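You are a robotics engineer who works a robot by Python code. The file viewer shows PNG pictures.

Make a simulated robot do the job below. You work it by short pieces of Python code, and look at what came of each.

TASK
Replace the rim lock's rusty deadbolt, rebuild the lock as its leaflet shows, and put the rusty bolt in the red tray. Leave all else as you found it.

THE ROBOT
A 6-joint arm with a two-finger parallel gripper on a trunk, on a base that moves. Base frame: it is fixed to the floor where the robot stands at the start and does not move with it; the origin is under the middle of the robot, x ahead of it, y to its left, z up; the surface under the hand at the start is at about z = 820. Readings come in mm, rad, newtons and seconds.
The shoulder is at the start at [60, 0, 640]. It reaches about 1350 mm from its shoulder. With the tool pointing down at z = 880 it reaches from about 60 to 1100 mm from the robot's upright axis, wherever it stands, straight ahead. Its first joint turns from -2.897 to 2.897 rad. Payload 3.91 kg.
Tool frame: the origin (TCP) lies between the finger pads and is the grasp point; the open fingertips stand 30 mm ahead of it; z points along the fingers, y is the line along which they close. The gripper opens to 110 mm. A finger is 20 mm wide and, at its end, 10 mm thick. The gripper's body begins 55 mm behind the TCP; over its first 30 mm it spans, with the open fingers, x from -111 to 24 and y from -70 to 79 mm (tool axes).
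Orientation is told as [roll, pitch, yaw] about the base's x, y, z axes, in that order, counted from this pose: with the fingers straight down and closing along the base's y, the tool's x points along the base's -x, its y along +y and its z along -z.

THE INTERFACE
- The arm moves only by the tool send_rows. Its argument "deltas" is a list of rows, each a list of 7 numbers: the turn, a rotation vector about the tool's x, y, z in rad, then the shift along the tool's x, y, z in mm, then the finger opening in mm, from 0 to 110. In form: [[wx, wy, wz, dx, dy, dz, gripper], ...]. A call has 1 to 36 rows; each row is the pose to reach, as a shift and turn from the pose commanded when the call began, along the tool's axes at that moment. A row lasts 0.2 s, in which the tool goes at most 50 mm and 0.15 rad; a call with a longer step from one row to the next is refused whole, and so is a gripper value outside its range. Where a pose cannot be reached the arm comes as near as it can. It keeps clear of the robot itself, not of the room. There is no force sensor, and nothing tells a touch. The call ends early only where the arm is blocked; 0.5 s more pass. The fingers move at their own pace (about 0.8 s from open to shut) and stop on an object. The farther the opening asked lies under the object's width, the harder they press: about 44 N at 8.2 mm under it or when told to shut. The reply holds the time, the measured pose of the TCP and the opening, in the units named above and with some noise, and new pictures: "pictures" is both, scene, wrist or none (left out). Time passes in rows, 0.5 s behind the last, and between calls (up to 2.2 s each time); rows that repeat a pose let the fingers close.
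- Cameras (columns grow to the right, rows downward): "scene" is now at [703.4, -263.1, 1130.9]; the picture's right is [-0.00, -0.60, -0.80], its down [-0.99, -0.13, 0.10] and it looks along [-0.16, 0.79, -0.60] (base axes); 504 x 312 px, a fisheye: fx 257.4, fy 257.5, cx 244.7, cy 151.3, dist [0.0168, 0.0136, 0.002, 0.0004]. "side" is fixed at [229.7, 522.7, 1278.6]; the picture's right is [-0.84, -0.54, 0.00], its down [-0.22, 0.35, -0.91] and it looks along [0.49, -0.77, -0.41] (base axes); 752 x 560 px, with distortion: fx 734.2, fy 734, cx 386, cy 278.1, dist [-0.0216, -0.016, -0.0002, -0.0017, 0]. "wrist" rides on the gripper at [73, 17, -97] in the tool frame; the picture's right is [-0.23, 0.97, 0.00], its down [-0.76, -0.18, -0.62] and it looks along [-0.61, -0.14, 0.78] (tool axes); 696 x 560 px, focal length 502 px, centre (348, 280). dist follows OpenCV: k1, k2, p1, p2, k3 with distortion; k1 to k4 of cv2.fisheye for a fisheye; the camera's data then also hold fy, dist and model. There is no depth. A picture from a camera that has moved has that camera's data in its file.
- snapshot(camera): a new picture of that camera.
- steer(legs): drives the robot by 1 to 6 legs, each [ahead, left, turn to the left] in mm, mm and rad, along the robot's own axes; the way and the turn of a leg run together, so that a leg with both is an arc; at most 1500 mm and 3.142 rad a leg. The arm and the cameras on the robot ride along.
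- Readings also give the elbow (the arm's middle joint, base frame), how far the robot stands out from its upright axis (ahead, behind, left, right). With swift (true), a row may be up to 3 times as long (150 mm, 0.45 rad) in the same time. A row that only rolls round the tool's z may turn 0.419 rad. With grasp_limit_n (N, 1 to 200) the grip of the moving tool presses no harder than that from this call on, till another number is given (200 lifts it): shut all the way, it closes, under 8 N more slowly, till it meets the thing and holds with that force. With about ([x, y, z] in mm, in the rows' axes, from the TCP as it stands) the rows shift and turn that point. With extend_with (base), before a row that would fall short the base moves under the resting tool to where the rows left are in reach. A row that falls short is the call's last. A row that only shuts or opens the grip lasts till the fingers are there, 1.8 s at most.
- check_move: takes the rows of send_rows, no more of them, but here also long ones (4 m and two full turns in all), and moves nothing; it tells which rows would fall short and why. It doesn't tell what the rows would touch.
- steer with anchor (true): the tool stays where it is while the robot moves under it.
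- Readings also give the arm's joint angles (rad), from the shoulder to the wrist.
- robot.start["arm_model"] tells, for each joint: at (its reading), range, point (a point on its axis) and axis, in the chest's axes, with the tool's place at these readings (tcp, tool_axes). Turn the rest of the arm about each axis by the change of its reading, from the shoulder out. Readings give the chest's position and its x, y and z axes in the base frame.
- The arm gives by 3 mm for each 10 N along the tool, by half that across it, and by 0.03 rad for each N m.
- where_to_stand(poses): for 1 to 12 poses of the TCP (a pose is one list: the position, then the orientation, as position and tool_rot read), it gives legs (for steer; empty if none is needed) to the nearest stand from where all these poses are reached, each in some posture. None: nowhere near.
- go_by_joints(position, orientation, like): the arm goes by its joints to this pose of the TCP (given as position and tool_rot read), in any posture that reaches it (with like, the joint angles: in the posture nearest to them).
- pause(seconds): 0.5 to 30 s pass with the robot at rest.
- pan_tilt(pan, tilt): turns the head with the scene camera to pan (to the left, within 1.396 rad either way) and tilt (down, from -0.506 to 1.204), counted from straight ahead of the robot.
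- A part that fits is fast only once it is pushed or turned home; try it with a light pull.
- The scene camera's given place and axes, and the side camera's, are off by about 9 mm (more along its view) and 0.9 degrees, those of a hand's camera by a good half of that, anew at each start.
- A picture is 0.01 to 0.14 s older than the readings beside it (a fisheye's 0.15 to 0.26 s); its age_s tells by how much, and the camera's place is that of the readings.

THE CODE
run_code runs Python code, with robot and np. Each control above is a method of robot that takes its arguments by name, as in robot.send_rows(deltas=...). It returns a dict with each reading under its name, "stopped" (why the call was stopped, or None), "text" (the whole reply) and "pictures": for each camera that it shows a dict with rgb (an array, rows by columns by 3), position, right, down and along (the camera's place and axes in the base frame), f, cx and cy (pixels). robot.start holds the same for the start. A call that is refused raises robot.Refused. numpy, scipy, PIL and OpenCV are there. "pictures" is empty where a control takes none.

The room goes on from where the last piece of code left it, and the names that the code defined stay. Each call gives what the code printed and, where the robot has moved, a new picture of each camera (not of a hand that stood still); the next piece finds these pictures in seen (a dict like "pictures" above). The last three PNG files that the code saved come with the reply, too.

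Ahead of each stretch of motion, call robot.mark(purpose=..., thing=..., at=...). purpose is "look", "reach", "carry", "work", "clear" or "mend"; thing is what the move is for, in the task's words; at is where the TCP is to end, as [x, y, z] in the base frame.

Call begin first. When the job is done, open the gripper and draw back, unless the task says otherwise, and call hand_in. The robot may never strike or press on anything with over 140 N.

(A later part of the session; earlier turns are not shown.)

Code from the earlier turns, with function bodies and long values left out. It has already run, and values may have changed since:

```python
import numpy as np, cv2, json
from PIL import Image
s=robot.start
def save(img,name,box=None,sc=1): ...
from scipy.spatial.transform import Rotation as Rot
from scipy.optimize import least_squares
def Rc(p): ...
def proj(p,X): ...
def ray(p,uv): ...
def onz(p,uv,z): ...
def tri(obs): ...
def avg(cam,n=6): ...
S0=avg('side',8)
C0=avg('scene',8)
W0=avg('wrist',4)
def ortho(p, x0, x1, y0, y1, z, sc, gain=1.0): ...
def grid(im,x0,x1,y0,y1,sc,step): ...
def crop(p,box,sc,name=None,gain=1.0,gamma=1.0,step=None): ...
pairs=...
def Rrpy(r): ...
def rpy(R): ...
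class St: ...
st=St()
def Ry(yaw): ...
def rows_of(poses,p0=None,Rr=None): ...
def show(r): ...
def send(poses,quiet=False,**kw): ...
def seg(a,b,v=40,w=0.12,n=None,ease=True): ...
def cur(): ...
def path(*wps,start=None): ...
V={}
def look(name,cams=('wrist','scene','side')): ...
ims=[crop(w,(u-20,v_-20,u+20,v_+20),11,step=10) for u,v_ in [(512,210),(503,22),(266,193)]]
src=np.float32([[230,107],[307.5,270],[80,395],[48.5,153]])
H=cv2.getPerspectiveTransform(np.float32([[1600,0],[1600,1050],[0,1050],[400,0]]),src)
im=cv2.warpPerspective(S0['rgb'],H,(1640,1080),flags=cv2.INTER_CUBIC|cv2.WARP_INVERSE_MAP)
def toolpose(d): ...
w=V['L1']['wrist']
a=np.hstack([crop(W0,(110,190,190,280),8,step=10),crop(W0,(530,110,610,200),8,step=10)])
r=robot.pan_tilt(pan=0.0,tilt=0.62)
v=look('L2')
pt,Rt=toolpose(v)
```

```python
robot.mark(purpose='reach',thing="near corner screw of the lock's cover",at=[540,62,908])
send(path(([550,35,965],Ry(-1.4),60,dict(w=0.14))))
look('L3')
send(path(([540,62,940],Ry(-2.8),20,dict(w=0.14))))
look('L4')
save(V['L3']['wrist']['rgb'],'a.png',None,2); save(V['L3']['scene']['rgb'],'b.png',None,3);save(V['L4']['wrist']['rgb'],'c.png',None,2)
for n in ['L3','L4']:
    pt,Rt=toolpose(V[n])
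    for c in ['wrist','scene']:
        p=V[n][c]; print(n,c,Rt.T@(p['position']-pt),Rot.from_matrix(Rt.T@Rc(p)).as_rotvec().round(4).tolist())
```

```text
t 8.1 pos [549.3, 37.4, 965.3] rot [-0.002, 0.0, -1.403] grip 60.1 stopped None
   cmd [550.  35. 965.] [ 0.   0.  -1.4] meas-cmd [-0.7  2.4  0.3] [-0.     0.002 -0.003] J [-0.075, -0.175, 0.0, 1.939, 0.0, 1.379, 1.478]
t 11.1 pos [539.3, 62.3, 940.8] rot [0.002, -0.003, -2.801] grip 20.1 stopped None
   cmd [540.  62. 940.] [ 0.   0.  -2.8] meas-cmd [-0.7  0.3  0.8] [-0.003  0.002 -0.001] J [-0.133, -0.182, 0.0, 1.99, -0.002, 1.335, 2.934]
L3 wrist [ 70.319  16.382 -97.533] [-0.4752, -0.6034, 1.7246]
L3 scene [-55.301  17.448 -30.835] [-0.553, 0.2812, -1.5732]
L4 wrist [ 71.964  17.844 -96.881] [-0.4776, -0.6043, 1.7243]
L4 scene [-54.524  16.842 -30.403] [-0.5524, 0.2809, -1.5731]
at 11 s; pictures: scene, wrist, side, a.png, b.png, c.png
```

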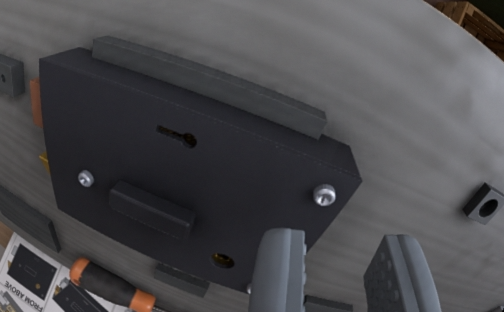

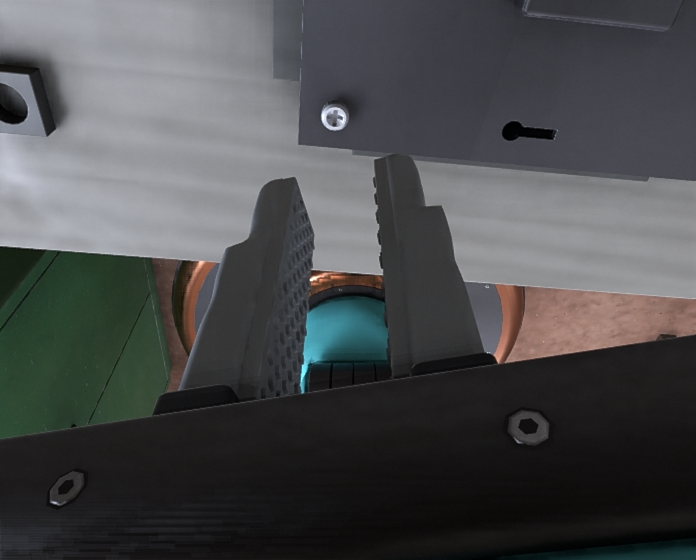

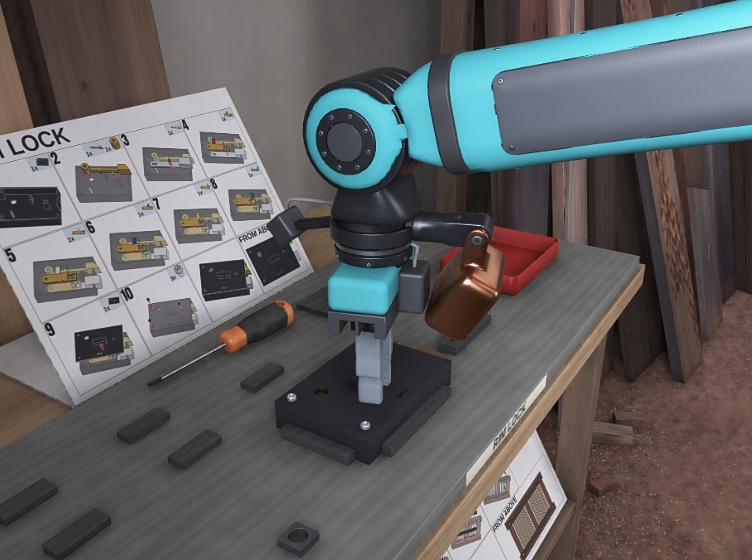

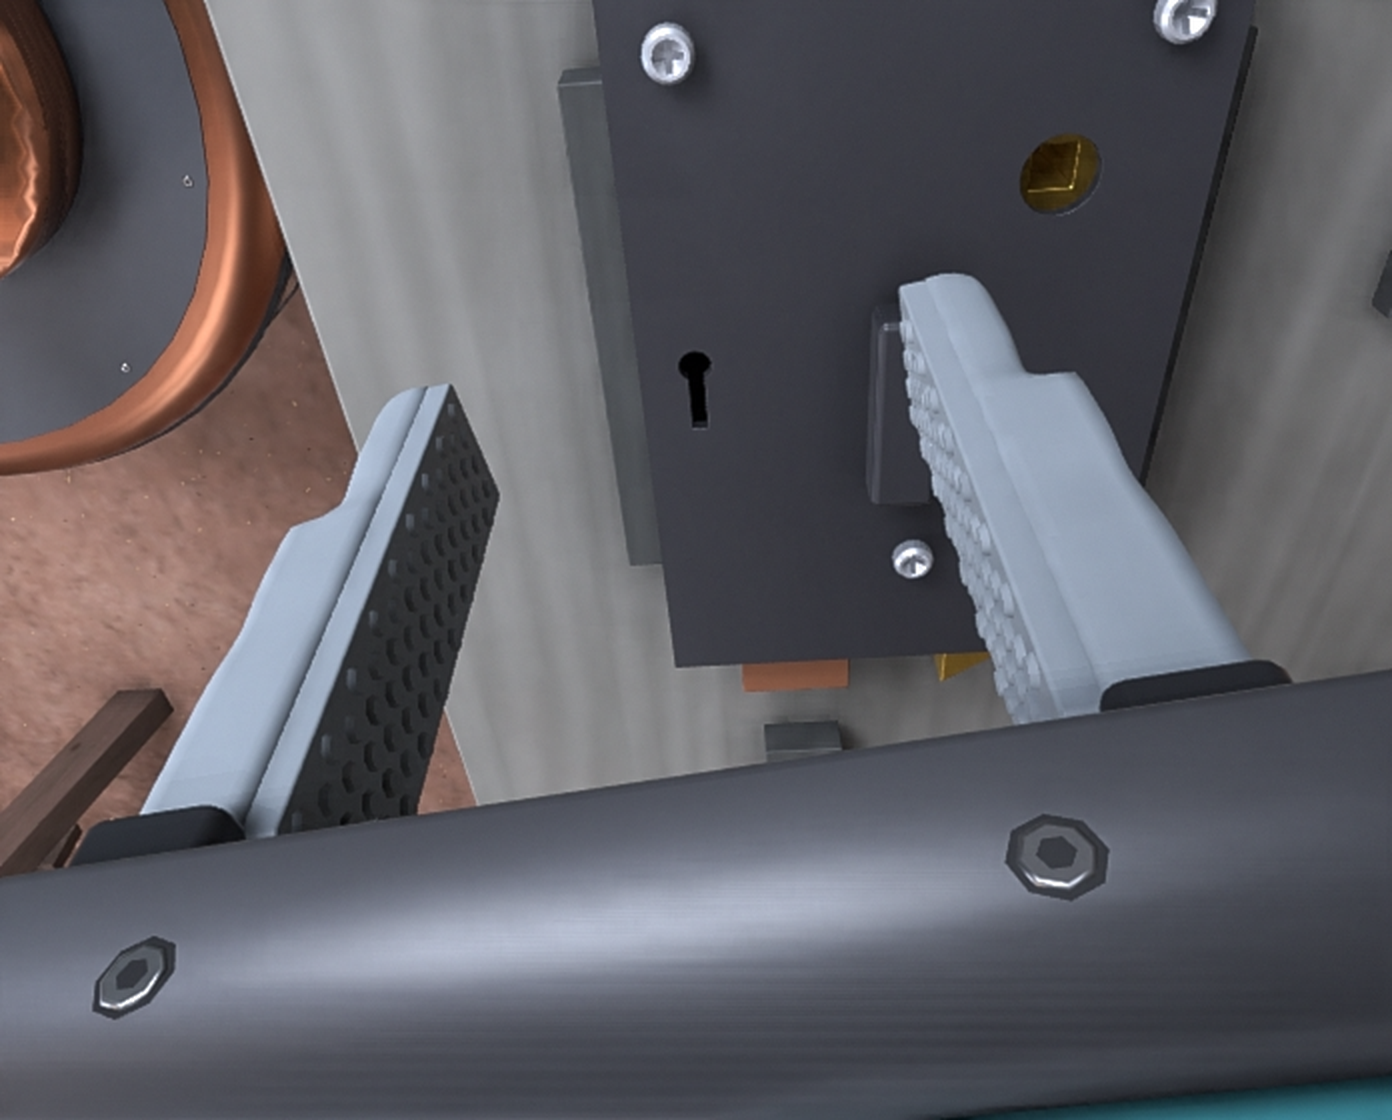

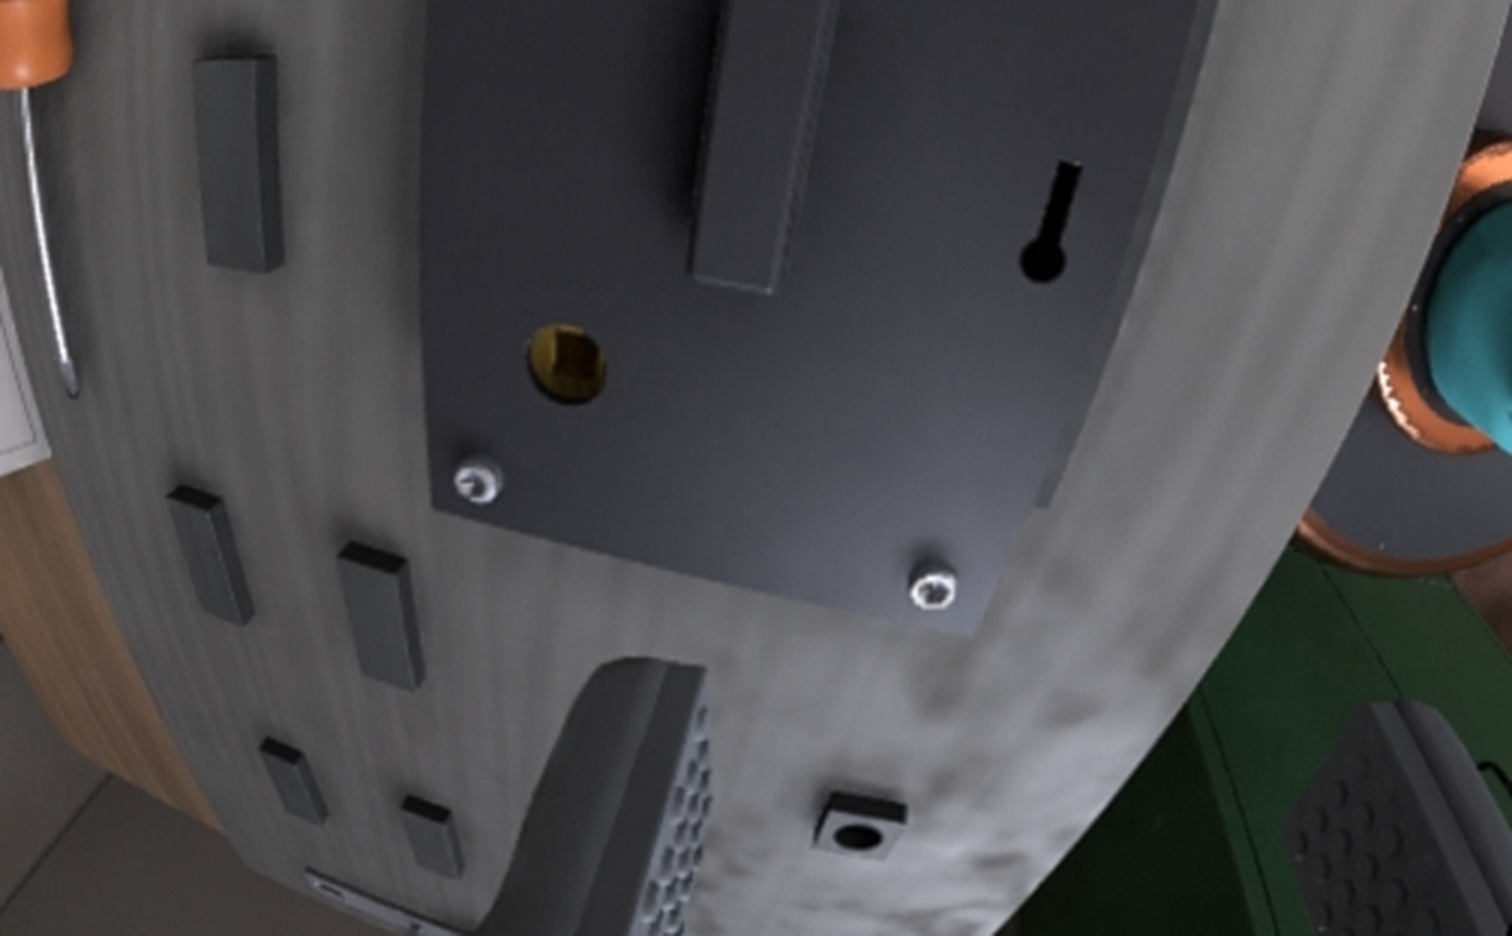

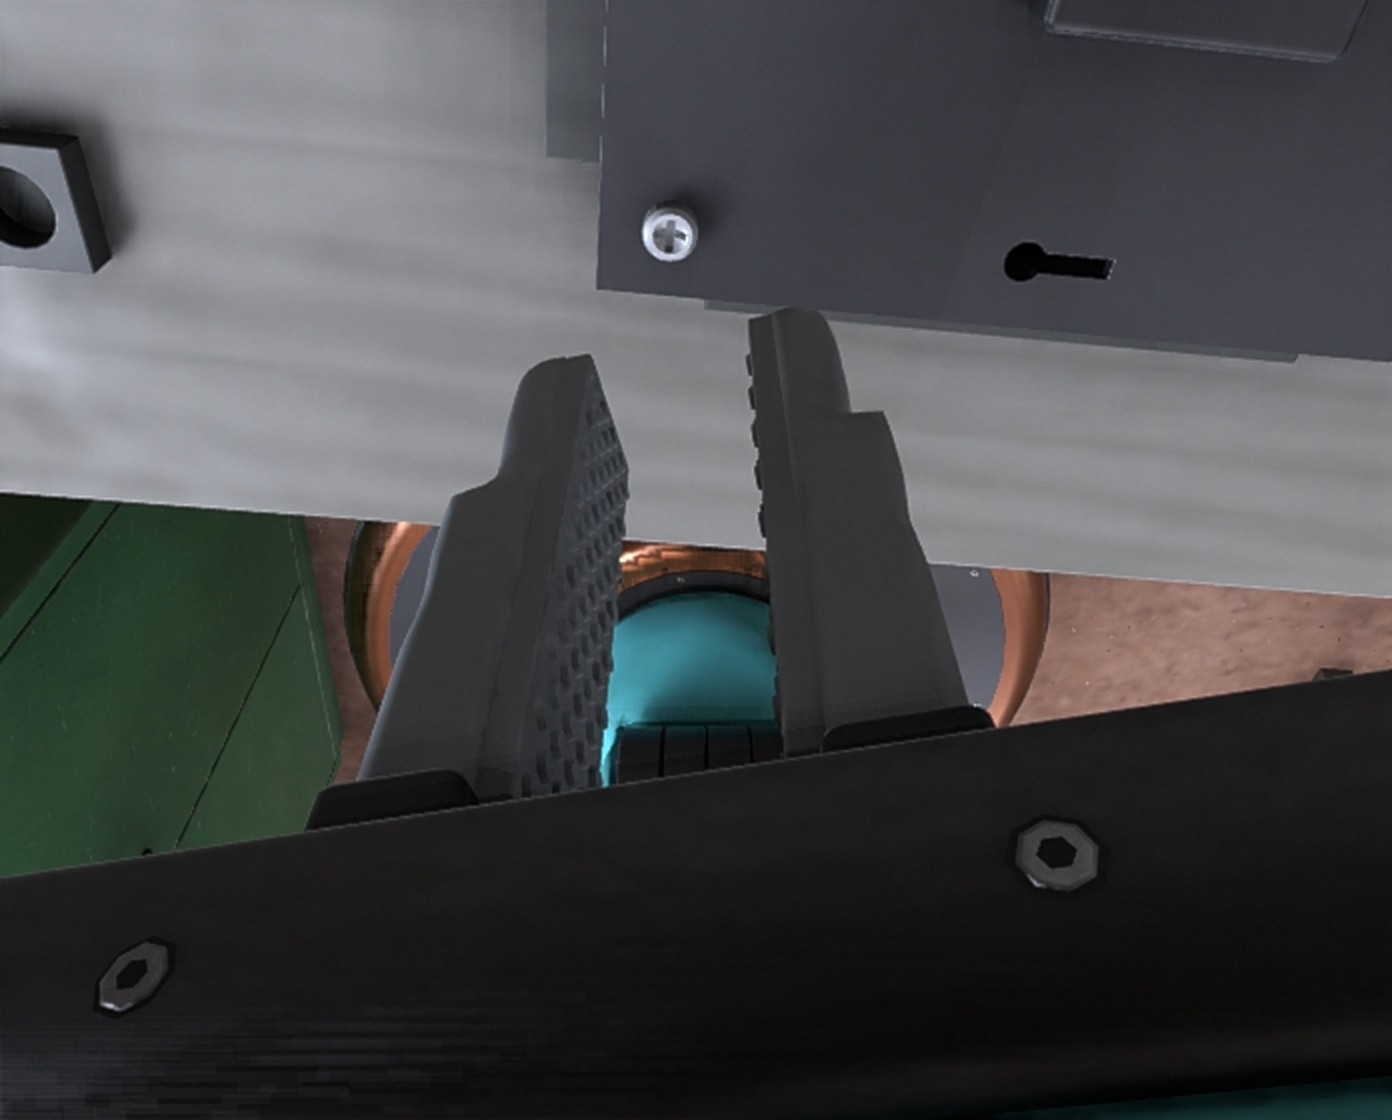

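```python
def T_(p,R): 
    T=np.eye(4);T[:3,:3]=R;T[:3,3]=p;return T
def Tv(x): return T_(x[:3],Rot.from_rotvec(x[3:6]).as_matrix())
def Tcam(p):
    U,_,Vt=np.linalg.svd(Rc(p)); return T_(p['position'],U@Vt)
inv=np.linalg.inv
def camat(p,T):
    q=dict(p); q['position']=T[:3,3].copy(); q['right'],q['down'],q['along']=T[:3,0].copy(),T[:3,1].copy(),T[:3,2].copy(); return q
def Tread(n): return T_(*toolpose(V[n]))
Mn={'wrist':T_([72.0,16.5,-97.3],Rot.from_rotvec([-0.478,-0.6035,1.7235]).as_matrix()),'scene':T_([-54.8,17.2,-30.8],Rot.from_rotvec([-0.553,0.2805,-1.5736]).as_matrix())}
obs={('L2','wrist'):dict(c4=(142.2,84.7),c3=(239.3,281.3),c2=(536.3,222.8),key=(352.3,60.3),hub=(454.8,190.8),scrA=(513,211.5),scrB=(504,23.5),scrC=(265.5,194.5),h1=(61.8,174)),
('L2','scene'):dict(c1=(197.7,151.3),c4=(435.3,168),key=(311,142.3),hub=(254.3,17),scrB=(211.3,138.7),scrC=(415.3,73.5),blk=(95,134.7)),
('L3','scene'):dict(c2=(144,169.3),c1=(324.7,211.7),key=(347.3,86.3),hub=(188.7,120.7),scrA=(158.3,161),scrB=(310.7,196.7),blk=(285.3,278.7)),
('L4','scene'):dict(c1=(361,180),c4=(39,59),key=(189,140),hub=(222,260),scrB=(324,194),scrC=(85,178),blk=(489,206)),
('L3','wrist'):dict(c4=(337.8,333.3),key=(347.3,182.8),hub=(529.8,86.3),scrB=(333.3,28.3),scrC=(456.3,280.8)),
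('L4','wrist'):dict(c1=(298.3,144.3),key=(511.8,130.8),scrB=(334.3,117.3),blk=(8.8,103.3)),
('L0','side'):dict(c1=(369.6,439.6),c2=(274.6,401.4),c3=(365.9,334.1),c4=(451.1,360.4),hub=(320.8,391.2),scrA=(291.4,395.6),scrB=(365,423.8),scrC=(386.6,355.9),blk=(297.9,535.4),h1=(452,340))}
fobs=[('wrist',110.2,10,-1,(143,209.3)),('wrist',110.2,-10,-1,(172.7,262.3)),('wrist',110.2,10,1,(549,121)),('wrist',110.2,-10,1,(547.7,189.5)),
('wrist',60.1,10,-1,(224.8,191.8)),('wrist',60.1,-10,-1,(249.3,246.8)),('wrist',60.1,10,1,(449.3,142.8)),
('wrist',20.1,10,-1,(294.8,176.8)),('wrist',20.1,-10,-1,(313.8,234.8)),('wrist',20.1,10,1,(374.3,159.8)),
('scene',110.2,-10,1,(153,215.7)),('scene',110.2,10,1,(166.7,258)),('scene',110.2,10,-1,(480.7,276.3)),
('scene',60.1,-10,1,(235.3,222)),('scene',60.1,-10,-1,(456,234)),('scene',60.1,10,-1,(427,275.7)),
('scene',20.1,-10,1,(305,231)),('scene',20.1,-10,-1,(385,235)),('scene',20.1,10,-1,(364,275))]
L={'c1':[530,70,876],'c2':[632,70,876],'c3':[632,-85,876],'c4':[530,-85,876],'key':[540,0,876],'hub':[608,38,876],'scrA':[624,63,880],'scrB':[539,62,880],'scrC':[589,-50,880],'blk':[520,180,855],'h1':[566,-155,858]}
ln=list(L); vn=['L2','L3','L4']
def unpack(x):
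    M={'wrist':Mn['wrist']@Tv(x[0:6]),'scene':Mn['scene']@Tv(x[6:12]),'side':Tcam(S0)@Tv(x[12:18])}
    Tt={n:Tread(n)@Tv(x[18+6*i:24+6*i]) for i,n in enumerate(vn)}
    k=18+6*len(vn); Lm={n:x[k+3*i:k+3*i+3] for i,n in enumerate(ln)}
    return M,Tt,Lm,x[-3:]
def res(x,det=False):
    M,Tt,Lm,fp=unpack(x); r=[]
    for (n,c),o in obs.items():
        cam=camat(V[n][c],M[c] if c=='side' else Tt[n]@M[c])
        e=proj(cam,[Lm[k] for k in o])-np.array(list(o.values())); r+=list(e.ravel()/0.5)
        if det: print(n,c,dict(zip(o,e.round(1).tolist())))
    for c,g,xx,sg,uv in fobs:
        e=proj(camat(V['L2'][c],M[c]),[np.sign(xx)*(10+fp[1]),sg*(g/2+fp[0]),30+fp[2]])[0]-uv; r+=list(e/0.8)
        if det: print(c,g,xx,sg,e)
    sg=np.array([8,8,8,.015,.015,.015])
    r+=list(x[0:6]/sg)+list(x[6:12]/sg)+list(x[12:18]/sg)
    for i in range(len(vn)): r+=list(x[18+6*i:24+6*i]/np.array([.6,.6,.6,.002,.002,.002]))
    r+=[fp[0]/1,fp[1]/0.5,fp[2]/0.3]
    return np.array(r)
x0=np.r_[np.zeros(18+6*len(vn)),np.array([L[k] for k in ln],float).ravel(),0,0,0]
so=least_squares(res,x0,loss='soft_l1',x_scale='jac'); res(so.x,True)
M,Tt,Lm,fp=unpack(so.x)
print(so.x[:18].reshape(3,6)); print(so.x[18:36].reshape(3,6)); print(fp)
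for k in Lm: print(k,Lm[k])
for c in M: print(c,M[c][:3,3])
```

```text
L2 wrist {'c4': [-1.7, 0.6], 'c3': [0.0, 0.0], 'c2': [0.2, 0.1], 'key': [-2.5, -0.4], 'hub': [-1.1, -0.1], 'scrA': [0.2, 0.2], 'scrB': [-0.5, -1.6], 'scrC': [-0.5, -0.3], 'h1': [-0.0, -0.0]}
L2 scene {'c1': [-1.1, -0.6], 'c4': [-0.7, 0.8], 'key': [-0.1, -0.8], 'hub': [-0.6, -2.3], 'scrB': [-1.0, -1.2], 'scrC': [-0.3, -0.5], 'blk': [-1.4, 0.1]}
L3 scene {'c2': [0.5, -0.3], 'c1': [-0.2, 0.0], 'key': [-0.8, 0.7], 'hub': [0.1, 0.3], 'scrA': [0.1, -0.2], 'scrB': [0.0, -0.1], 'blk': [1.3, 0.5]}
L4 scene {'c1': [4.1, -0.7], 'c4': [1.0, -0.0], 'key': [2.9, 0.1], 'hub': [2.0, 0.1], 'scrB': [3.9, 3.3], 'scrC': [0.6, 3.0], 'blk': [0.1, 0.6]}
L3 wrist {'c4': [0.0, -0.2], 'key': [0.1, 0.0], 'hub': [0.0, 0.7], 'scrB': [0.1, -0.0], 'scrC': [-0.1, 0.5]}
L4 wrist {'c1': [2.3, 0.0], 'key': [3.1, 0.4], 'scrB': [2.6, -0.0], 'blk': [0.5, -0.3]}
L0 side {'c1': [-0.4, -1.6], 'c2': [-0.2, -0.5], 'c3': [0.1, 0.1], 'c4': [-0.4, -0.2], 'hub': [0.2, 0.5], 'scrA': [0.2, 0.0], 'scrB': [0.1, 0.0], 'scrC': [0.5, 0.1], 'blk': [-0.0, 0.5], 'h1': [-0.1, -0.0]}
wrist 110.2 10 -1 [-0.135  0.153]
wrist 110.2 -10 -1 [0.647 0.109]
wrist 110.2 10 1 [-0.208  0.214]
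wrist 110.2 -10 1 [ 0.28  -1.091]
wrist 60.1 10 -1 [ 0.215 -0.205]
wrist 60.1 -10 -1 [0.498 0.508]
wrist 60.1 10 1 [-0.72   0.197]
wrist 20.1 10 -1 [-0.861 -0.187]
wrist 20.1 -10 -1 [-0.11  -0.113]
wrist 20.1 10 1 [-1.558 -0.317]
scene 110.2 -10 1 [-5.316 -6.134]
scene 110.2 10 1 [-4.933 -5.48 ]
scene 110.2 10 -1 [-1.803 -4.832]
scene 60.1 -10 1 [-1.755  1.203]
scene 60.1 -10 -1 [-5.056  0.956]
scene 60.1 10 -1 [-3.728 -0.059]
scene 20.1 -10 1 [6.266 0.113]
scene 20.1 -10 -1 [ 5.813 -0.084]
scene 20.1 10 -1 [4.689 1.717]
[[  3.546  -0.506   4.869  -0.011  -0.01    0.   ]
 [  0.257 -10.058  11.455   0.016  -0.001   0.007]
 [ -4.378   5.756  -5.4    -0.001   0.     -0.011]]
[[-0.216 -0.089  0.298 -0.    -0.     0.001]
 [-0.749 -0.236 -0.802  0.001 -0.     0.   ]
 [ 0.125 -1.211  0.21   0.     0.001 -0.003]]
[ 0.856 -0.278 -0.021]
c1 [534.885  77.973 869.024]
c2 [646.188  79.159 868.32 ]
c3 [646.305 -80.526 870.184]
c4 [536.763 -81.234 871.402]
key [547.843   5.87  869.566]
hub [618.368  40.547 868.107]
scrA [634.112  67.133 872.307]
scrB [547.291  66.383 872.779]
scrC [596.117 -47.133 874.006]
blk [528.343 189.616 845.103]
h1 [ 571.616 -150.849  853.124]
wrist [ 68.623  19.351 -93.176]
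scene [-57.689  19.585 -16.021]
side [ 229.467  531.2   1275.576]
at 11 s; pictures: none, as the robot has not moved
```

```python
for n in ['L2','L3','L4']: print(n,V[n]['read']['head pan, tilt'],V[n]['read']['robot x, y, heading'],V[n]['read']['chest position'],V[n]['scene']['age_s'],V[n]['wrist']['age_s'],V[n]['scene']['f'],V[n]['scene']['cx'],V[n]['scene']['cy'])
crop(V['L4']['scene'],(0,0,504,312),3,'a.png',gamma=0.7,step=20)
a=np.vstack([crop(V[n]['scene'],(100,190,504,312),3.5,gamma=0.7,step=20) for n in ['L2','L3','L4']])
Image.fromarray(a).save('b.png')
```

```text
L2 [0.178, 0.531] [-1.1, -0.1, 0.004] [60.9, -1.1, 638.8] 0.187 0.031 257.4 244.7 151.3
L3 [0.176, 0.531] [-1.1, -0.1, 0.004] [60.9, -1.0, 638.8] 0.192 0.036 257.4 244.7 151.3
L4 [0.176, 0.531] [-1.1, -0.1, 0.004] [60.9, -1.0, 638.8] 0.171 0.048 257.4 244.7 151.3
at 11 s; pictures: a.png, b.png
```

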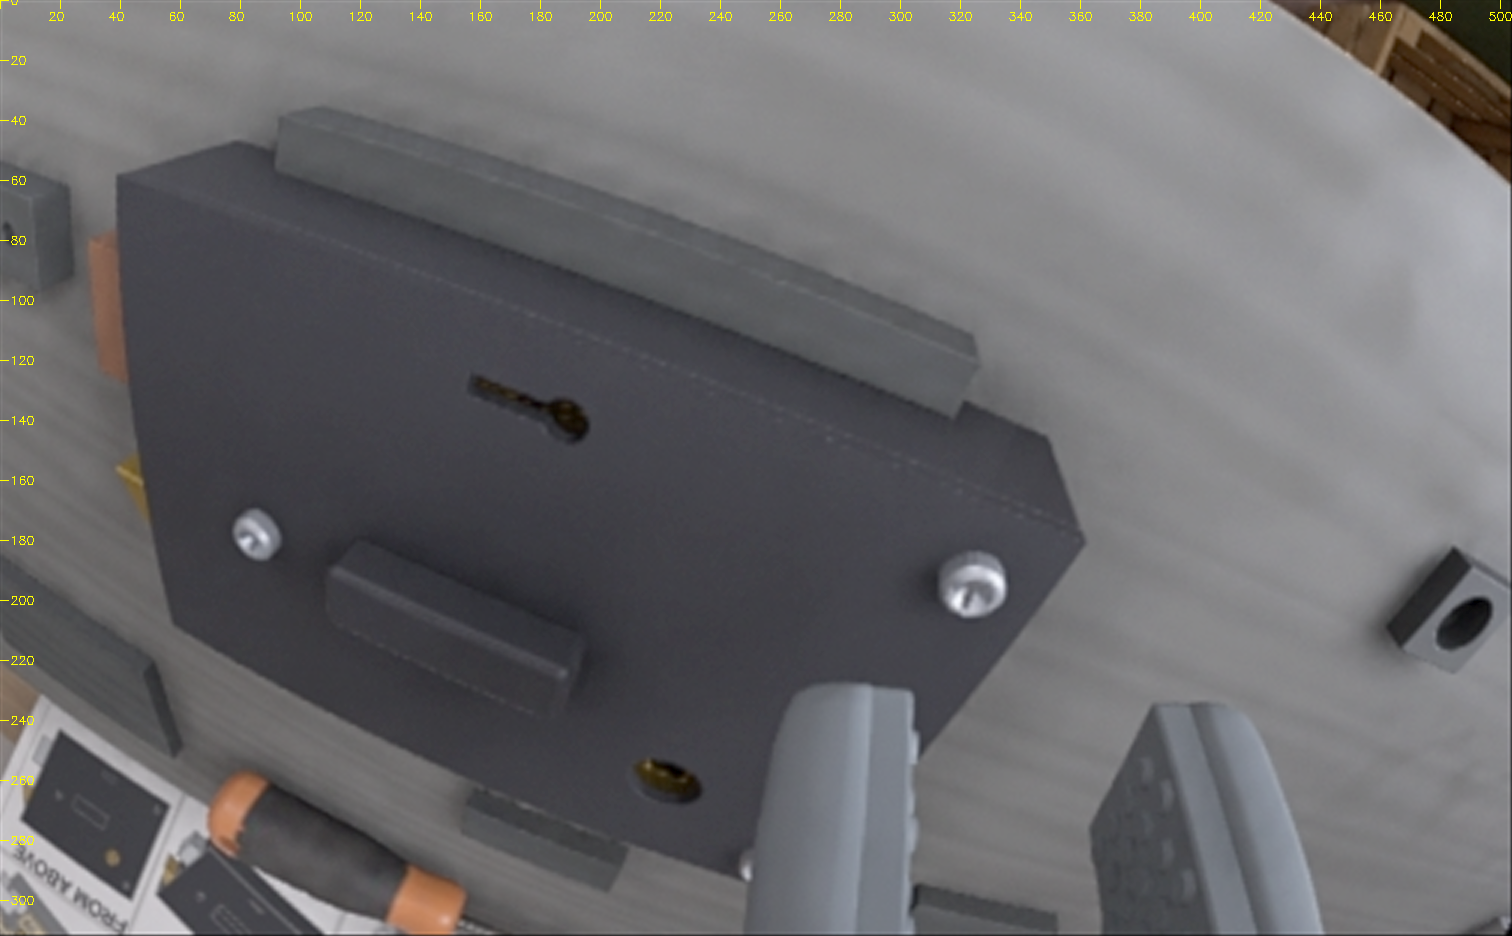

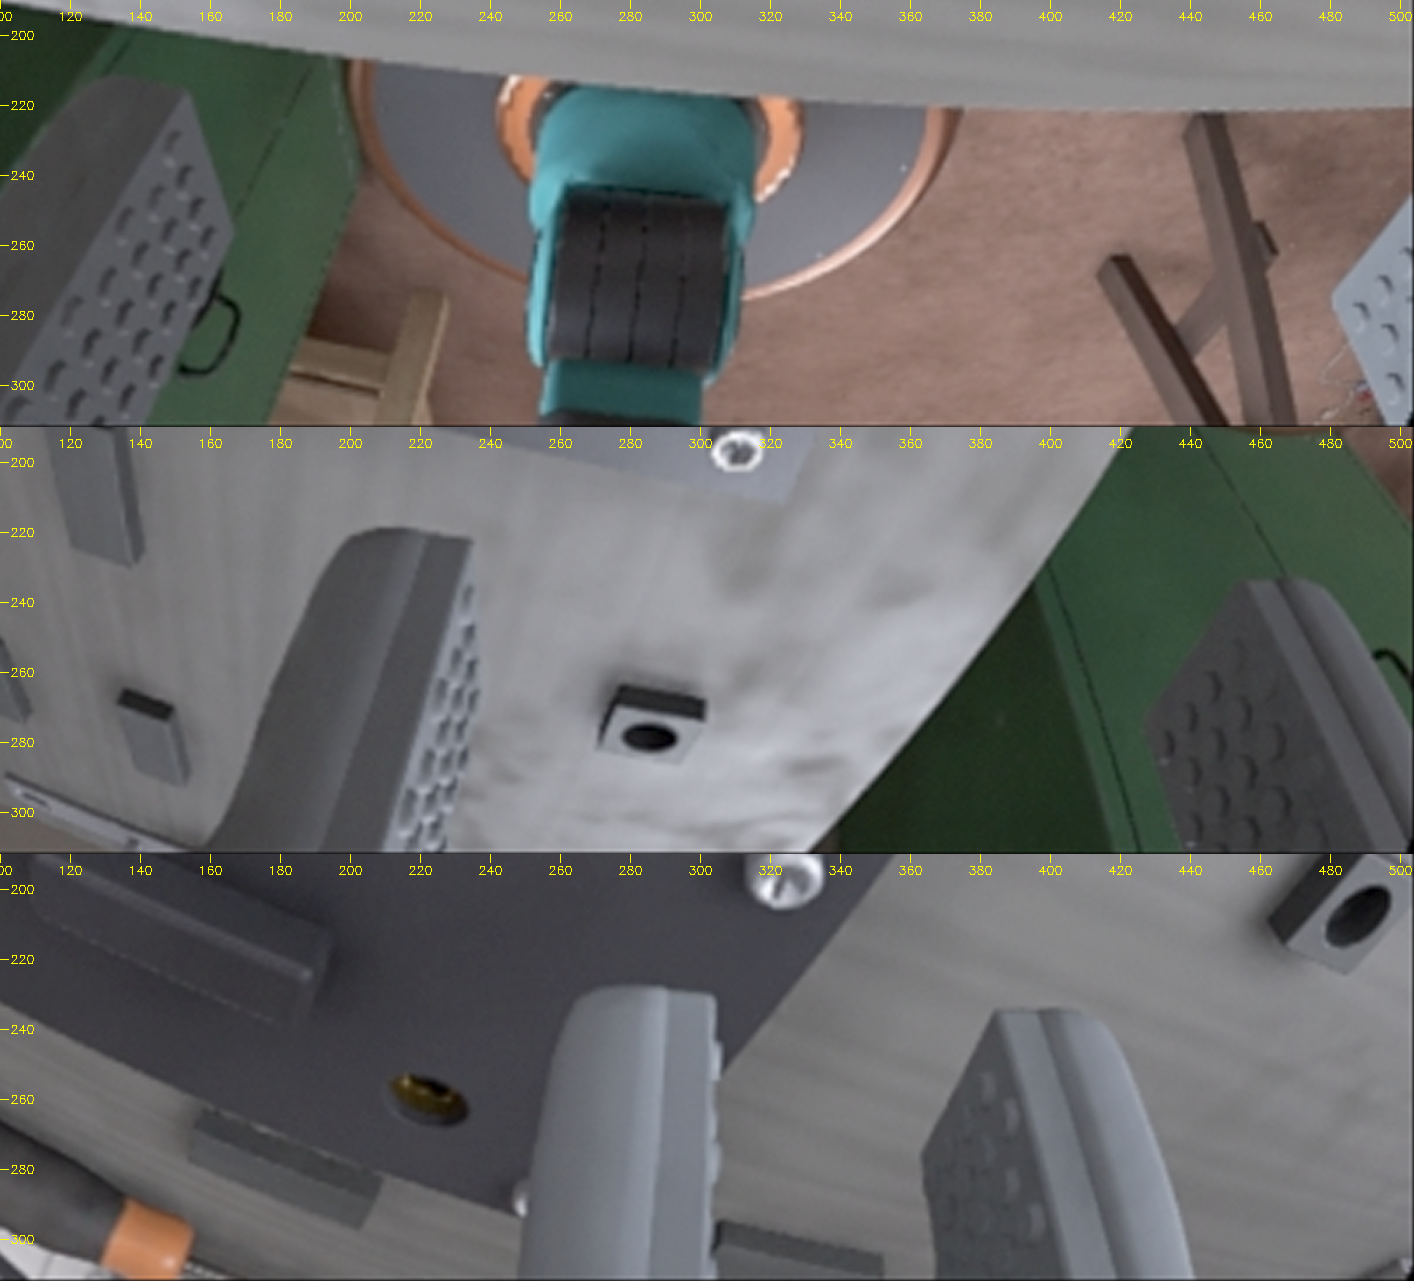

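```python
st.last=robot.pause(seconds=0.6); show(st.last); print(st.last['head pan, tilt'])
look('L5')
def shift(a,b,box):
    x0,y0,x1,y1=box
    A=cv2.cvtColor(a['rgb'],cv2.COLOR_RGB2GRAY).astype(np.float32);B=cv2.cvtColor(b['rgb'],cv2.COLOR_RGB2GRAY).astype(np.float32)
    W=np.float32([[1,0,x0],[0,1,y0]])
    cc,W=cv2.findTransformECC(A[y0:y1,x0:x1],B,W,cv2.MOTION_TRANSLATION,(3,100,1e-5),None,3)
    return W[:,2]-[x0,y0],round(cc,3)
for c,bx in [('scene',(255,220,320,300)),('scene',(360,225,440,300)),('scene',(300,170,370,215)),('scene',(70,110,210,200)),('wrist',(290,90,360,150)),('wrist',(490,110,570,150)),('wrist',(230,170,320,300))]:
    print(c,bx,shift(V['L4'][c],V['L5'][c],bx))
for n in ['L4','L5']:
    for c in ['wrist','scene']: print(n,c,V[n][c]['position'],V[n][c]['along'].round(4).tolist())
```

```text
t 11.7 pos [539.3, 62.3, 940.8] rot [0.002, -0.003, -2.801] grip 20.1 stopped None
   cmd [540.  62. 940.] [ 0.   0.  -2.8] meas-cmd [-0.7  0.3  0.8] [-0.003  0.002 -0.001] J [-0.133, -0.182, 0.0, 1.99, -0.002, 1.335, 2.934]
[0.176, 0.531]
scene (255, 220, 320, 300) (array([-0.012,  0.058]), 0.999)
scene (360, 225, 440, 300) (array([-0.07 , -0.044]), 0.999)
scene (300, 170, 370, 215) (array([ 0.177, -0.117]), 0.999)
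scene (70, 110, 210, 200) (array([0.249, 1.005]), 0.995)
wrist (290, 90, 360, 150) (array([-0.044, -0.185]), 0.998)
wrist (490, 110, 570, 150) (array([-0.034, -0.31 ]), 0.997)
wrist (230, 170, 320, 300) (array([ 0.004, -0.081]), 0.999)
L4 wrist [ 613.3   69.8 1037.5] [-0.6217, -0.0701, -0.7802]
L4 scene [493.6  28.3 971.4] [0.525, 0.0238, -0.8508]
L5 wrist [ 613.3   69.7 1037.6] [-0.6219, -0.0701, -0.78]
L5 scene [493.6  28.2 971.5] [0.5247, 0.024, -0.8509]
at 12 s; pictures: scene, wrist, side
```

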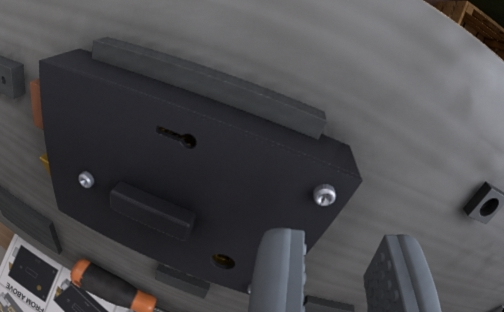

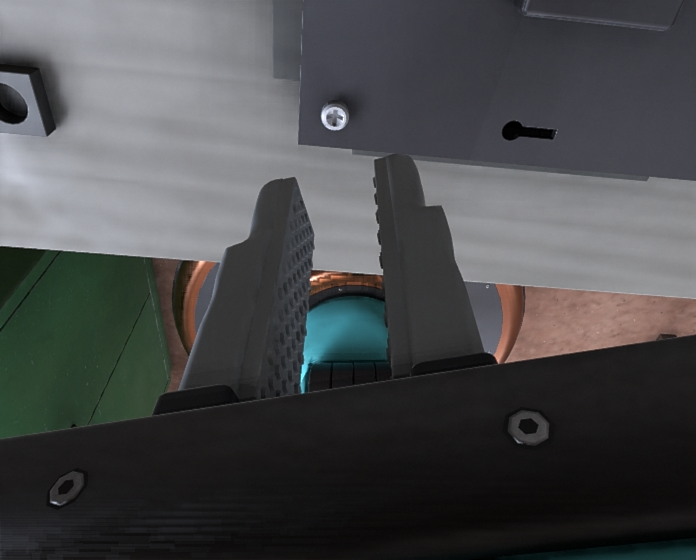

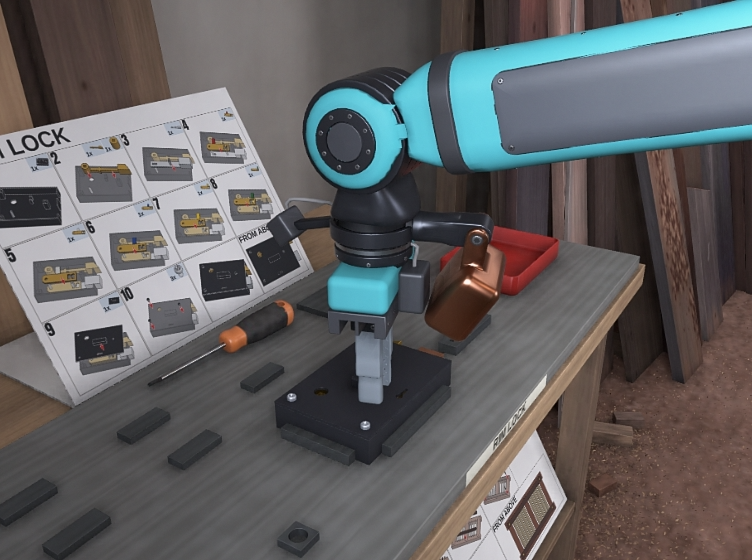

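```python
def rf(x):
    return np.concatenate([proj(camat(V['L2']['scene'],Mn['scene']@Tv(x[:6])),[xx,sg*(g/2+0.5),30])[0]-uv for c,g,xx,sg,uv in fobs if c=='scene'])
so2=least_squares(rf,np.zeros(6)); print(so2.x,(Mn['scene']@Tv(so2.x))[:3,3]); print(so2.fun.reshape(-1,2))
def rf2(x):
    return np.concatenate([proj(camat(V['L2']['wrist'],Mn['wrist']@Tv(x[:6])),[xx,sg*(g/2+x[6]),30])[0]-uv for c,g,xx,sg,uv in fobs if c=='wrist'])
so2=least_squares(rf2,np.zeros(7)); print(so2.x,(Mn['wrist']@Tv(so2.x))[:3,3]); print(so2.fun.reshape(-1,2))
print(so.status,so.nfev,so.cost)
print(V['L2']['scene']['dist'],V['L4']['scene']['dist'],V['L4']['scene'].get('model'))
```

```text
[ 5.579 -9.753  8.894  0.037 -0.062  0.034] [-58.723  13.93  -17.411]
[[-0.876 -2.835]
 [ 1.315 -2.523]
 [ 3.1   -3.78 ]
 [-2.806  2.75 ]
 [-5.747  0.117]
 [-2.58   1.544]
 [ 2.939  0.735]
 [ 1.324 -0.225]
 [ 3.586  3.415]]
[ 1.047 -3.977  3.654 -0.036  0.006  0.004  1.049] [ 72.572  17.705 -91.963]
[[-0.84  -0.22 ]
 [ 0.922  0.235]
 [ 0.192  0.624]
 [-0.494 -0.318]
 [ 0.038 -0.484]
 [ 0.828  0.713]
 [ 0.427  0.196]
 [-0.841 -0.336]
 [ 0.045  0.203]
 [-0.155 -0.565]]
2 37 161.08043941541274
[0.017 0.014 0.002 0.   ] [0.017 0.014 0.002 0.   ] fisheye
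at 12 s; pictures: none, as the robot has not moved
```

```python
def Tw(n): return Tcam(V[n]['wrist'])@inv(Mn['wrist'])
obs[('L4','scene')]=dict(c1=(361.7,180.3),c4=(39,58.5),c3=(58,208),key=(189,140.3),hub=(222.3,260),scrB=(323.5,197.5),scrC=(84,180.3),blk=(488,207.5))
def unpack(x):
    M={'wrist':Mn['wrist']@Tv(x[0:6]),'side':Tcam(S0)@Tv(x[6:12])}
    Tt={n:Tw(n)@Tv(x[12+6*i:18+6*i]) for i,n in enumerate(vn)}
    Ms={n:Mn['scene']@Tv(x[30+6*i:36+6*i]) for i,n in enumerate(vn)}
    k=48; Lm={n:x[k+3*i:k+3*i+3] for i,n in enumerate(ln)}
    return M,Tt,Ms,Lm,x[-3:]
gv={110.2:'L2',60.1:'L3',20.1:'L4'}
def res(x,det=False):
    M,Tt,Ms,Lm,fp=unpack(x); r=[]
    for (n,c),o in obs.items():
        cam=camat(V[n][c],M[c] if c=='side' else Tt[n]@(M[c] if c=='wrist' else Ms[n]))
        e=proj(cam,[Lm[k] for k in o])-np.array(list(o.values())); r+=list(e.ravel()/0.5)
        if det: print(n,c,dict(zip(o,e.round(1).tolist())))
    for c,g,xx,sg,uv in fobs:
        e=proj(camat(V['L2'][c],M[c] if c=='wrist' else Ms[gv[g]]),[np.sign(xx)*(10+fp[1]),sg*(g/2+fp[0]),30+fp[2]])[0]-uv; r+=list(e/0.8)
        if det: print(c,g,xx,sg,e)
    sg=np.array([8,8,8,.015,.015,.015])
    r+=list(x[0:6]/sg)+list(x[6:12]/sg)
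    for i in range(len(vn)): r+=list(x[12+6*i:18+6*i]/np.array([.6,.6,.6,.002,.002,.002]))+list(x[30+6*i:36+6*i]/sg/3)
    r+=[fp[0]/1,fp[1]/0.5,fp[2]/0.3]
    return np.array(r)
x0=np.r_[np.zeros(48),np.array([L[k] for k in ln],float).ravel(),0,0,0]
so=least_squares(res,x0,loss='soft_l1',x_scale='jac'); res(so.x,True)
M,Tt,Ms,Lm,fp=unpack(so.x)
print(so.x[:48].reshape(8,6)); print(fp)
for k in Lm: print(k,Lm[k])
for c in M: print(c,M[c][:3,3])
for c in Ms: print(c,Ms[c][:3,3],Tt[c][:3,:3]@(Ms[c][:3,3]-Mn['scene'][:3,3]))
```

```text
L2 wrist {'c4': [-0.2, 0.1], 'c3': [-0.1, -0.1], 'c2': [-0.0, -0.2], 'key': [-0.0, 0.2], 'hub': [-0.1, 0.1], 'scrA': [0.1, -0.1], 'scrB': [0.1, 0.2], 'scrC': [0.4, -0.3], 'h1': [0.0, 0.0]}
L2 scene {'c1': [-0.0, 0.0], 'c4': [-0.5, 0.0], 'key': [0.2, 0.3], 'hub': [-0.0, -0.2], 'scrB': [0.2, -0.1], 'scrC': [0.2, 0.0], 'blk': [0.1, -0.0]}
L3 scene {'c2': [-0.0, -0.0], 'c1': [-0.2, -0.0], 'key': [0.3, 0.0], 'hub': [-0.3, 0.1], 'scrA': [-0.2, -0.1], 'scrB': [0.4, -0.1], 'blk': [0.3, 0.2]}
L4 scene {'c1': [0.3, -0.4], 'c4': [-0.1, 0.0], 'c3': [0.1, 0.1], 'key': [-0.1, 0.0], 'hub': [0.0, 0.2], 'scrB': [1.2, 0.1], 'scrC': [0.1, -0.2], 'blk': [-1.4, -0.0]}
L3 wrist {'c4': [0.1, -0.0], 'key': [-0.1, -0.3], 'hub': [-0.6, 0.1], 'scrB': [0.3, -0.1], 'scrC': [0.3, 0.4]}
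L4 wrist {'c1': [0.1, -0.1], 'key': [-0.0, -0.2], 'scrB': [0.5, 0.2], 'blk': [-0.2, 0.0]}
L0 side {'c1': [-0.6, -1.2], 'c2': [-0.2, -0.2], 'c3': [-0.2, -0.2], 'c4': [0.1, 0.1], 'hub': [-0.2, 0.6], 'scrA': [0.3, 0.1], 'scrB': [0.0, 0.3], 'scrC': [0.2, 0.0], 'blk': [0.3, 0.0], 'h1': [0.2, 0.0]}
wrist 110.2 10 -1 [-0.467 -0.067]
wrist 110.2 -10 -1 [-0.055  0.256]
wrist 110.2 10 1 [-0.11   0.697]
wrist 110.2 -10 1 [ 0.102 -0.765]
wrist 60.1 10 -1 [ 0.43  -0.381]
wrist 60.1 -10 -1 [0.287 0.616]
wrist 60.1 10 1 [-0.088  0.369]
wrist 20.1 10 -1 [-0.389 -0.284]
wrist 20.1 -10 -1 [-0.082 -0.003]
wrist 20.1 10 1 [-0.778 -0.326]
scene 110.2 -10 1 [-0.262  0.54 ]
scene 110.2 10 1 [-0.335 -0.151]
scene 110.2 10 -1 [ 0.04  -0.926]
scene 60.1 -10 1 [ 0.205 -0.133]
scene 60.1 -10 -1 [-0.435  0.265]
scene 60.1 10 -1 [-0.165 -0.227]
scene 20.1 -10 1 [-0.828 -0.497]
scene 20.1 -10 -1 [0.28  0.004]
scene 20.1 10 -1 [-0.634  1.639]
[[  2.307   0.564   4.948  -0.003  -0.002  -0.   ]
 [ -1.668   1.069  -0.645  -0.008  -0.003  -0.007]
 [ -0.525  -0.217   0.184   0.     -0.      0.   ]
 [ -0.285  -0.078  -0.399  -0.     -0.     -0.   ]
 [ -0.202  -1.504   0.156   0.001   0.     -0.   ]
 [ -1.349 -12.2    11.75    0.011  -0.      0.006]
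 [ -0.768  -9.434  13.054   0.014   0.004   0.002]
 [  1.924 -10.158  11.842   0.008   0.001   0.004]]
[ 0.888 -0.294 -0.012]
c1 [535.24   77.63  868.966]
c2 [645.543  79.175 868.818]
c3 [647.463 -81.403 868.416]
c4 [537.509 -82.791 868.948]
key [548.178   5.816 869.2  ]
hub [618.383  40.787 868.245]
scrA [633.543  67.022 872.798]
scrB [547.479  66.05  872.764]
scrC [597.117 -47.816 872.503]
blk [529.151 187.687 845.857]
h1 [ 573.515 -153.896  849.13 ]
wrist [ 68.042  17.942 -93.782]
side [ 230.553  524.464 1277.891]
L2 [-59.388  21.402 -14.987] [  4.563   4.22  -15.815]
L3 [-56.343  20.781 -15.154] [  3.738  -0.912 -15.659]
L4 [-57.581  18.012 -15.349] [ -2.389  -1.722 -15.442]
at 12 s; pictures: none, as the robot has not moved
```

```python
def unpack(x):
    E={'wrist':Tv(x[0:6]),'side':Tv(x[6:12]),'scene':Tv(x[12:18])}; Mw=Mn['wrist']@Tv(x[18:24])
    C={}
    for i,n in enumerate(vn):
        C[n,'wrist']=Tcam(V[n]['wrist'])@E['wrist']@Tv(x[24+12*i:30+12*i]); C[n,'scene']=Tcam(V[n]['scene'])@E['scene']@Tv(x[30+12*i:36+12*i])
    C['L0','side']=Tcam(S0)@E['side']
    k=24+12*len(vn); Lm={n:x[k+3*i:k+3*i+3] for i,n in enumerate(ln)}
    return E,Mw,C,Lm,x[-3:]
def res(x,det=False):
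    E,Mw,C,Lm,fp=unpack(x); r=[]
    for (n,c),o in obs.items():
        e=proj(camat(V[n][c],C[n,c]),[Lm[k] for k in o])-np.array(list(o.values())); r+=list(e.ravel()/0.4)
        if det: print(n,c,dict(zip(o,e.round(1).tolist())))
    for c,g,xx,sg,uv in fobs:
        n=gv[g]; Tc=Mw if c=='wrist' else Mw@inv(C[n,'wrist'])@C[n,'scene']
        e=proj(camat(V['L2'][c],Tc),[np.sign(xx)*(10+fp[1]),sg*(g/2+fp[0]),30+fp[2]])[0]-uv; r+=list(e/0.6)
        if det: print(c,g,xx,sg,e)
    sg=np.array([8,8,8,.015,.015,.015])
    for i in range(3): r+=list(x[6*i:6*i+6]/sg)
    r+=list((x[18:24]-x[0:6])/np.array([.7,.7,.7,.002,.002,.002]))
    for i in range(2*len(vn)): r+=list(x[24+6*i:30+6*i]/np.array([.15,.15,.15,.001,.001,.001]))
    r+=[fp[0]/1,fp[1]/0.5,fp[2]/0.3]
    return np.array(r)
x0=np.r_[np.zeros(60),np.array([L[k] for k in ln],float).ravel(),0,0,0]
so=least_squares(res,x0,loss='soft_l1',x_scale='jac'); res(so.x,True)
E,Mw,C,Lm,fp=unpack(so.x)
print(so.x[:60].reshape(10,6)); print(fp,so.cost)
for k in Lm: print(k,Lm[k])
for n in vn:
    T=C[n,'wrist']@inv(Mw); print(n,T[:3,3],rpy(T[:3,:3]),V[n]['read']['position'],V[n]['read']['tool_rot'],V[n]['cmd'][0])
```

```text
L2 wrist {'c4': [-0.2, 0.1], 'c3': [-0.2, -0.2], 'c2': [-0.0, -0.1], 'key': [-0.1, 0.1], 'hub': [-0.1, 0.0], 'scrA': [0.1, -0.0], 'scrB': [0.1, 0.1], 'scrC': [0.4, -0.3], 'h1': [0.0, 0.0]}
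L2 scene {'c1': [-0.2, 0.0], 'c4': [-0.6, 0.1], 'key': [0.2, 0.3], 'hub': [0.2, -0.2], 'scrB': [0.1, -0.1], 'scrC': [0.2, 0.1], 'blk': [-0.2, -0.1]}
L3 scene {'c2': [0.1, -0.0], 'c1': [-0.2, -0.0], 'key': [0.0, -0.0], 'hub': [-0.3, 0.2], 'scrA': [-0.1, -0.0], 'scrB': [0.4, -0.1], 'blk': [0.6, 0.0]}
L4 scene {'c1': [0.2, -0.5], 'c4': [0.1, 0.1], 'c3': [0.1, 0.1], 'key': [-0.1, 0.1], 'hub': [0.0, 0.2], 'scrB': [1.1, 0.1], 'scrC': [0.2, -0.1], 'blk': [-1.6, -0.1]}
L3 wrist {'c4': [0.1, 0.0], 'key': [-0.1, -0.2], 'hub': [-0.5, 0.0], 'scrB': [0.5, -0.2], 'scrC': [0.4, 0.3]}
L4 wrist {'c1': [0.2, -0.0], 'key': [-0.1, -0.1], 'scrB': [0.6, 0.2], 'blk': [-0.2, 0.0]}
L0 side {'c1': [-0.6, -1.1], 'c2': [-0.3, -0.2], 'c3': [-0.2, -0.2], 'c4': [0.1, 0.1], 'hub': [-0.1, 0.6], 'scrA': [0.3, 0.1], 'scrB': [0.0, 0.3], 'scrC': [0.2, 0.0], 'blk': [0.3, -0.0], 'h1': [0.2, 0.0]}
wrist 110.2 10 -1 [-0.538 -0.064]
wrist 110.2 -10 -1 [-0.115  0.338]
wrist 110.2 10 1 [-0.147  0.674]
wrist 110.2 -10 1 [ 0.048 -0.74 ]
wrist 60.1 10 -1 [ 0.459 -0.404]
wrist 60.1 -10 -1 [0.31 0.67]
wrist 60.1 10 1 [-0.122  0.35 ]
wrist 20.1 10 -1 [-0.295 -0.323]
wrist 20.1 -10 -1 [-0.005  0.03 ]
wrist 20.1 10 1 [-0.832 -0.337]
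scene 110.2 -10 1 [-0.219 -0.013]
scene 110.2 10 1 [-0.404 -0.274]
scene 110.2 10 -1 [ 0.675 -0.967]
scene 60.1 -10 1 [0.066 0.063]
scene 60.1 -10 -1 [-0.777  0.285]
scene 60.1 10 -1 [-0.411 -0.348]
scene 20.1 -10 1 [-0.422 -0.259]
scene 20.1 -10 -1 [0.508 0.096]
scene 20.1 10 -1 [-0.418  1.856]
[[  1.499   1.581   5.396  -0.003  -0.001  -0.   ]
 [ -1.456  -0.642  -0.106  -0.01   -0.002  -0.008]
 [  1.01  -11.155  11.101   0.012   0.002   0.005]
 [  2.176   0.639   5.022  -0.003  -0.001  -0.   ]
 [ -0.118  -0.134  -0.129   0.003  -0.002  -0.   ]
 [ -0.003  -0.234  -0.087   0.001  -0.      0.   ]
 [  0.021   0.126   0.018  -0.001   0.      0.   ]
 [ -0.079   0.078   0.107  -0.     -0.     -0.   ]
 [  0.053   0.03    0.128  -0.      0.     -0.   ]
 [  0.084   0.059  -0.01   -0.      0.001  -0.   ]]
[ 0.861 -0.29  -0.017] 42.24940303198247
c1 [534.623  76.711 869.262]
c2 [644.999  78.208 868.841]
c3 [646.79  -82.37  868.368]
c4 [536.864 -83.763 869.151]
key [547.521   4.883 869.498]
hub [617.693  39.833 868.361]
scrA [632.974  66.051 872.841]
scrB [546.859  65.107 873.076]
scrC [596.483 -48.775 872.606]
blk [528.58  186.659 846.189]
h1 [ 572.813 -154.908  849.178]
L2 [558.822  -1.062 992.28 ] [ 0.001  0.005 -0.001] [558.8, 1.6, 991.3] [-0.001, 0.003, -0.001] [560.   0. 990.]
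L3 [548.499  34.708 965.889] [-0.004  0.    -1.404] [549.3, 37.4, 965.3] [-0.002, 0.0, -1.403] [550.  35. 965.]
L4 [538.465  61.642 940.675] [ 0.001 -0.004 -2.802] [539.3, 62.3, 940.8] [0.002, -0.003, -2.801] [540.  62. 940.]
at 12 s; pictures: none, as the robot has not moved
```

```python
def cal(d):
    for c in ['wrist','scene','side']:
        if c in d: d[c[0:2]]=camat(d[c],Tcam(d[c])@E[c])
    d['T']=Tcam(d['wi' if 'wi' in d else 'wr'])@inv(Mw)
    return d
def look(name,cams=('wrist','scene','side')):
    d={c:robot.snapshot(camera=c)['pictures'][c] for c in cams}
    d['cmd']=cur(); d['read']={k:v for k,v in st.last.items() if k!='pictures'}
    V[name]=cal(d); T=d['T']; st.off=T[:3,3]-st.p
    print(name,'true',T[:3,3],rpy(T[:3,:3]),'true-cmd',st.off,'grip',d['read']['gripper_width'])
    return d
for n in V: cal(V[n])
def circ(c,r,n=48,R=None):
    a=np.linspace(0,2*np.pi,n+1); P_=np.c_[r*np.cos(a),r*np.sin(a),0*a]
    if R is not None: P_=P_@R.T
    return np.array(c)+P_
def poly(pts,n=8,close=True):
    pts=[np.array(p,float) for p in pts]
    if close: pts=pts+[pts[0]]
    return np.vstack([np.linspace(a,b,n) for a,b in zip(pts[:-1],pts[1:])])
def over(p,curves,box,sc,name=None,gamma=0.8,col=(0,255,0),step=None):
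    im=crop(p,box,sc,gamma=gamma,step=step)
    for cv_ in curves:
        cc=col
        if isinstance(cv_,tuple): cv_,cc=cv_
        uv=(proj(p,cv_)-box[:2])*sc
        if len(uv)==1: cv2.drawMarker(im,tuple(int(round(t)) for t in uv[0]),cc,cv2.MARKER_CROSS,9,1)
        else: cv2.polylines(im,[np.round(np.clip(uv,-1e4,1e4)*16).astype(np.int32)],False,cc,1,cv2.LINE_AA,4)
    if name: Image.fromarray(im).save(name)
    return im
def around(p,X,h,w=None):
    u,v=proj(p,X)[0]; w=w or h; return (int(u-w),int(v-h),int(u-w)+2*w,int(v-h)+2*h)
def pads(d):
    T=d['T']; g=d['read']['gripper_width']/2+0.5
    return [(poly([(10,sg*g,10),(10,sg*g,30),(-10,sg*g,30),(-10,sg*g,10)],close=False)@T[:3,:3].T+T[:3,3],(255,0,255)) for sg in (1,-1)]
def duo(d,X,curves,name,h=50,sc=7,gamma=0.8,step=None):
    im=np.hstack([over(d[c],curves,around(d[c],X,h),sc,gamma=gamma,step=step) for c in ['wr','sc']])
    if name: Image.fromarray(im).save(name)
    return im
ZC=869.0
SB=np.array([546.9,65.1,ZC])
st.off=V['L5']['T'][:3,3]-st.p; print(st.off)
send(path((SB+[0,0,31.8]-st.off,Ry(-2.8),16,dict(v=14))))
d=look('B0')
duo(d,SB,[circ(SB,4.75),circ(SB+[0,0,3.6],4.75)]+pads(d),'a.png')
duo(d,SB,[],'b.png',step=10);
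```

```text
[-1.444 -0.348  0.858]
t 12.9 pos [547.0, 67.0, 901.3] rot [0.0, -0.004, -2.799] grip 15.6 stopped None
   cmd [548.344  65.448 899.942] [ 0.   0.  -2.8] meas-cmd [-1.344  1.552  1.358] [-0.001  0.004  0.001] J [-0.138, -0.154, 0.0, 2.039, -0.002, 1.258, 2.937]
B0 true [548.533  64.899 901.558] [ 0.001 -0.005 -2.802] true-cmd [ 0.188 -0.549  1.616] grip 15.6
at 13 s; pictures: scene, wrist, side, a.png, b.png
```

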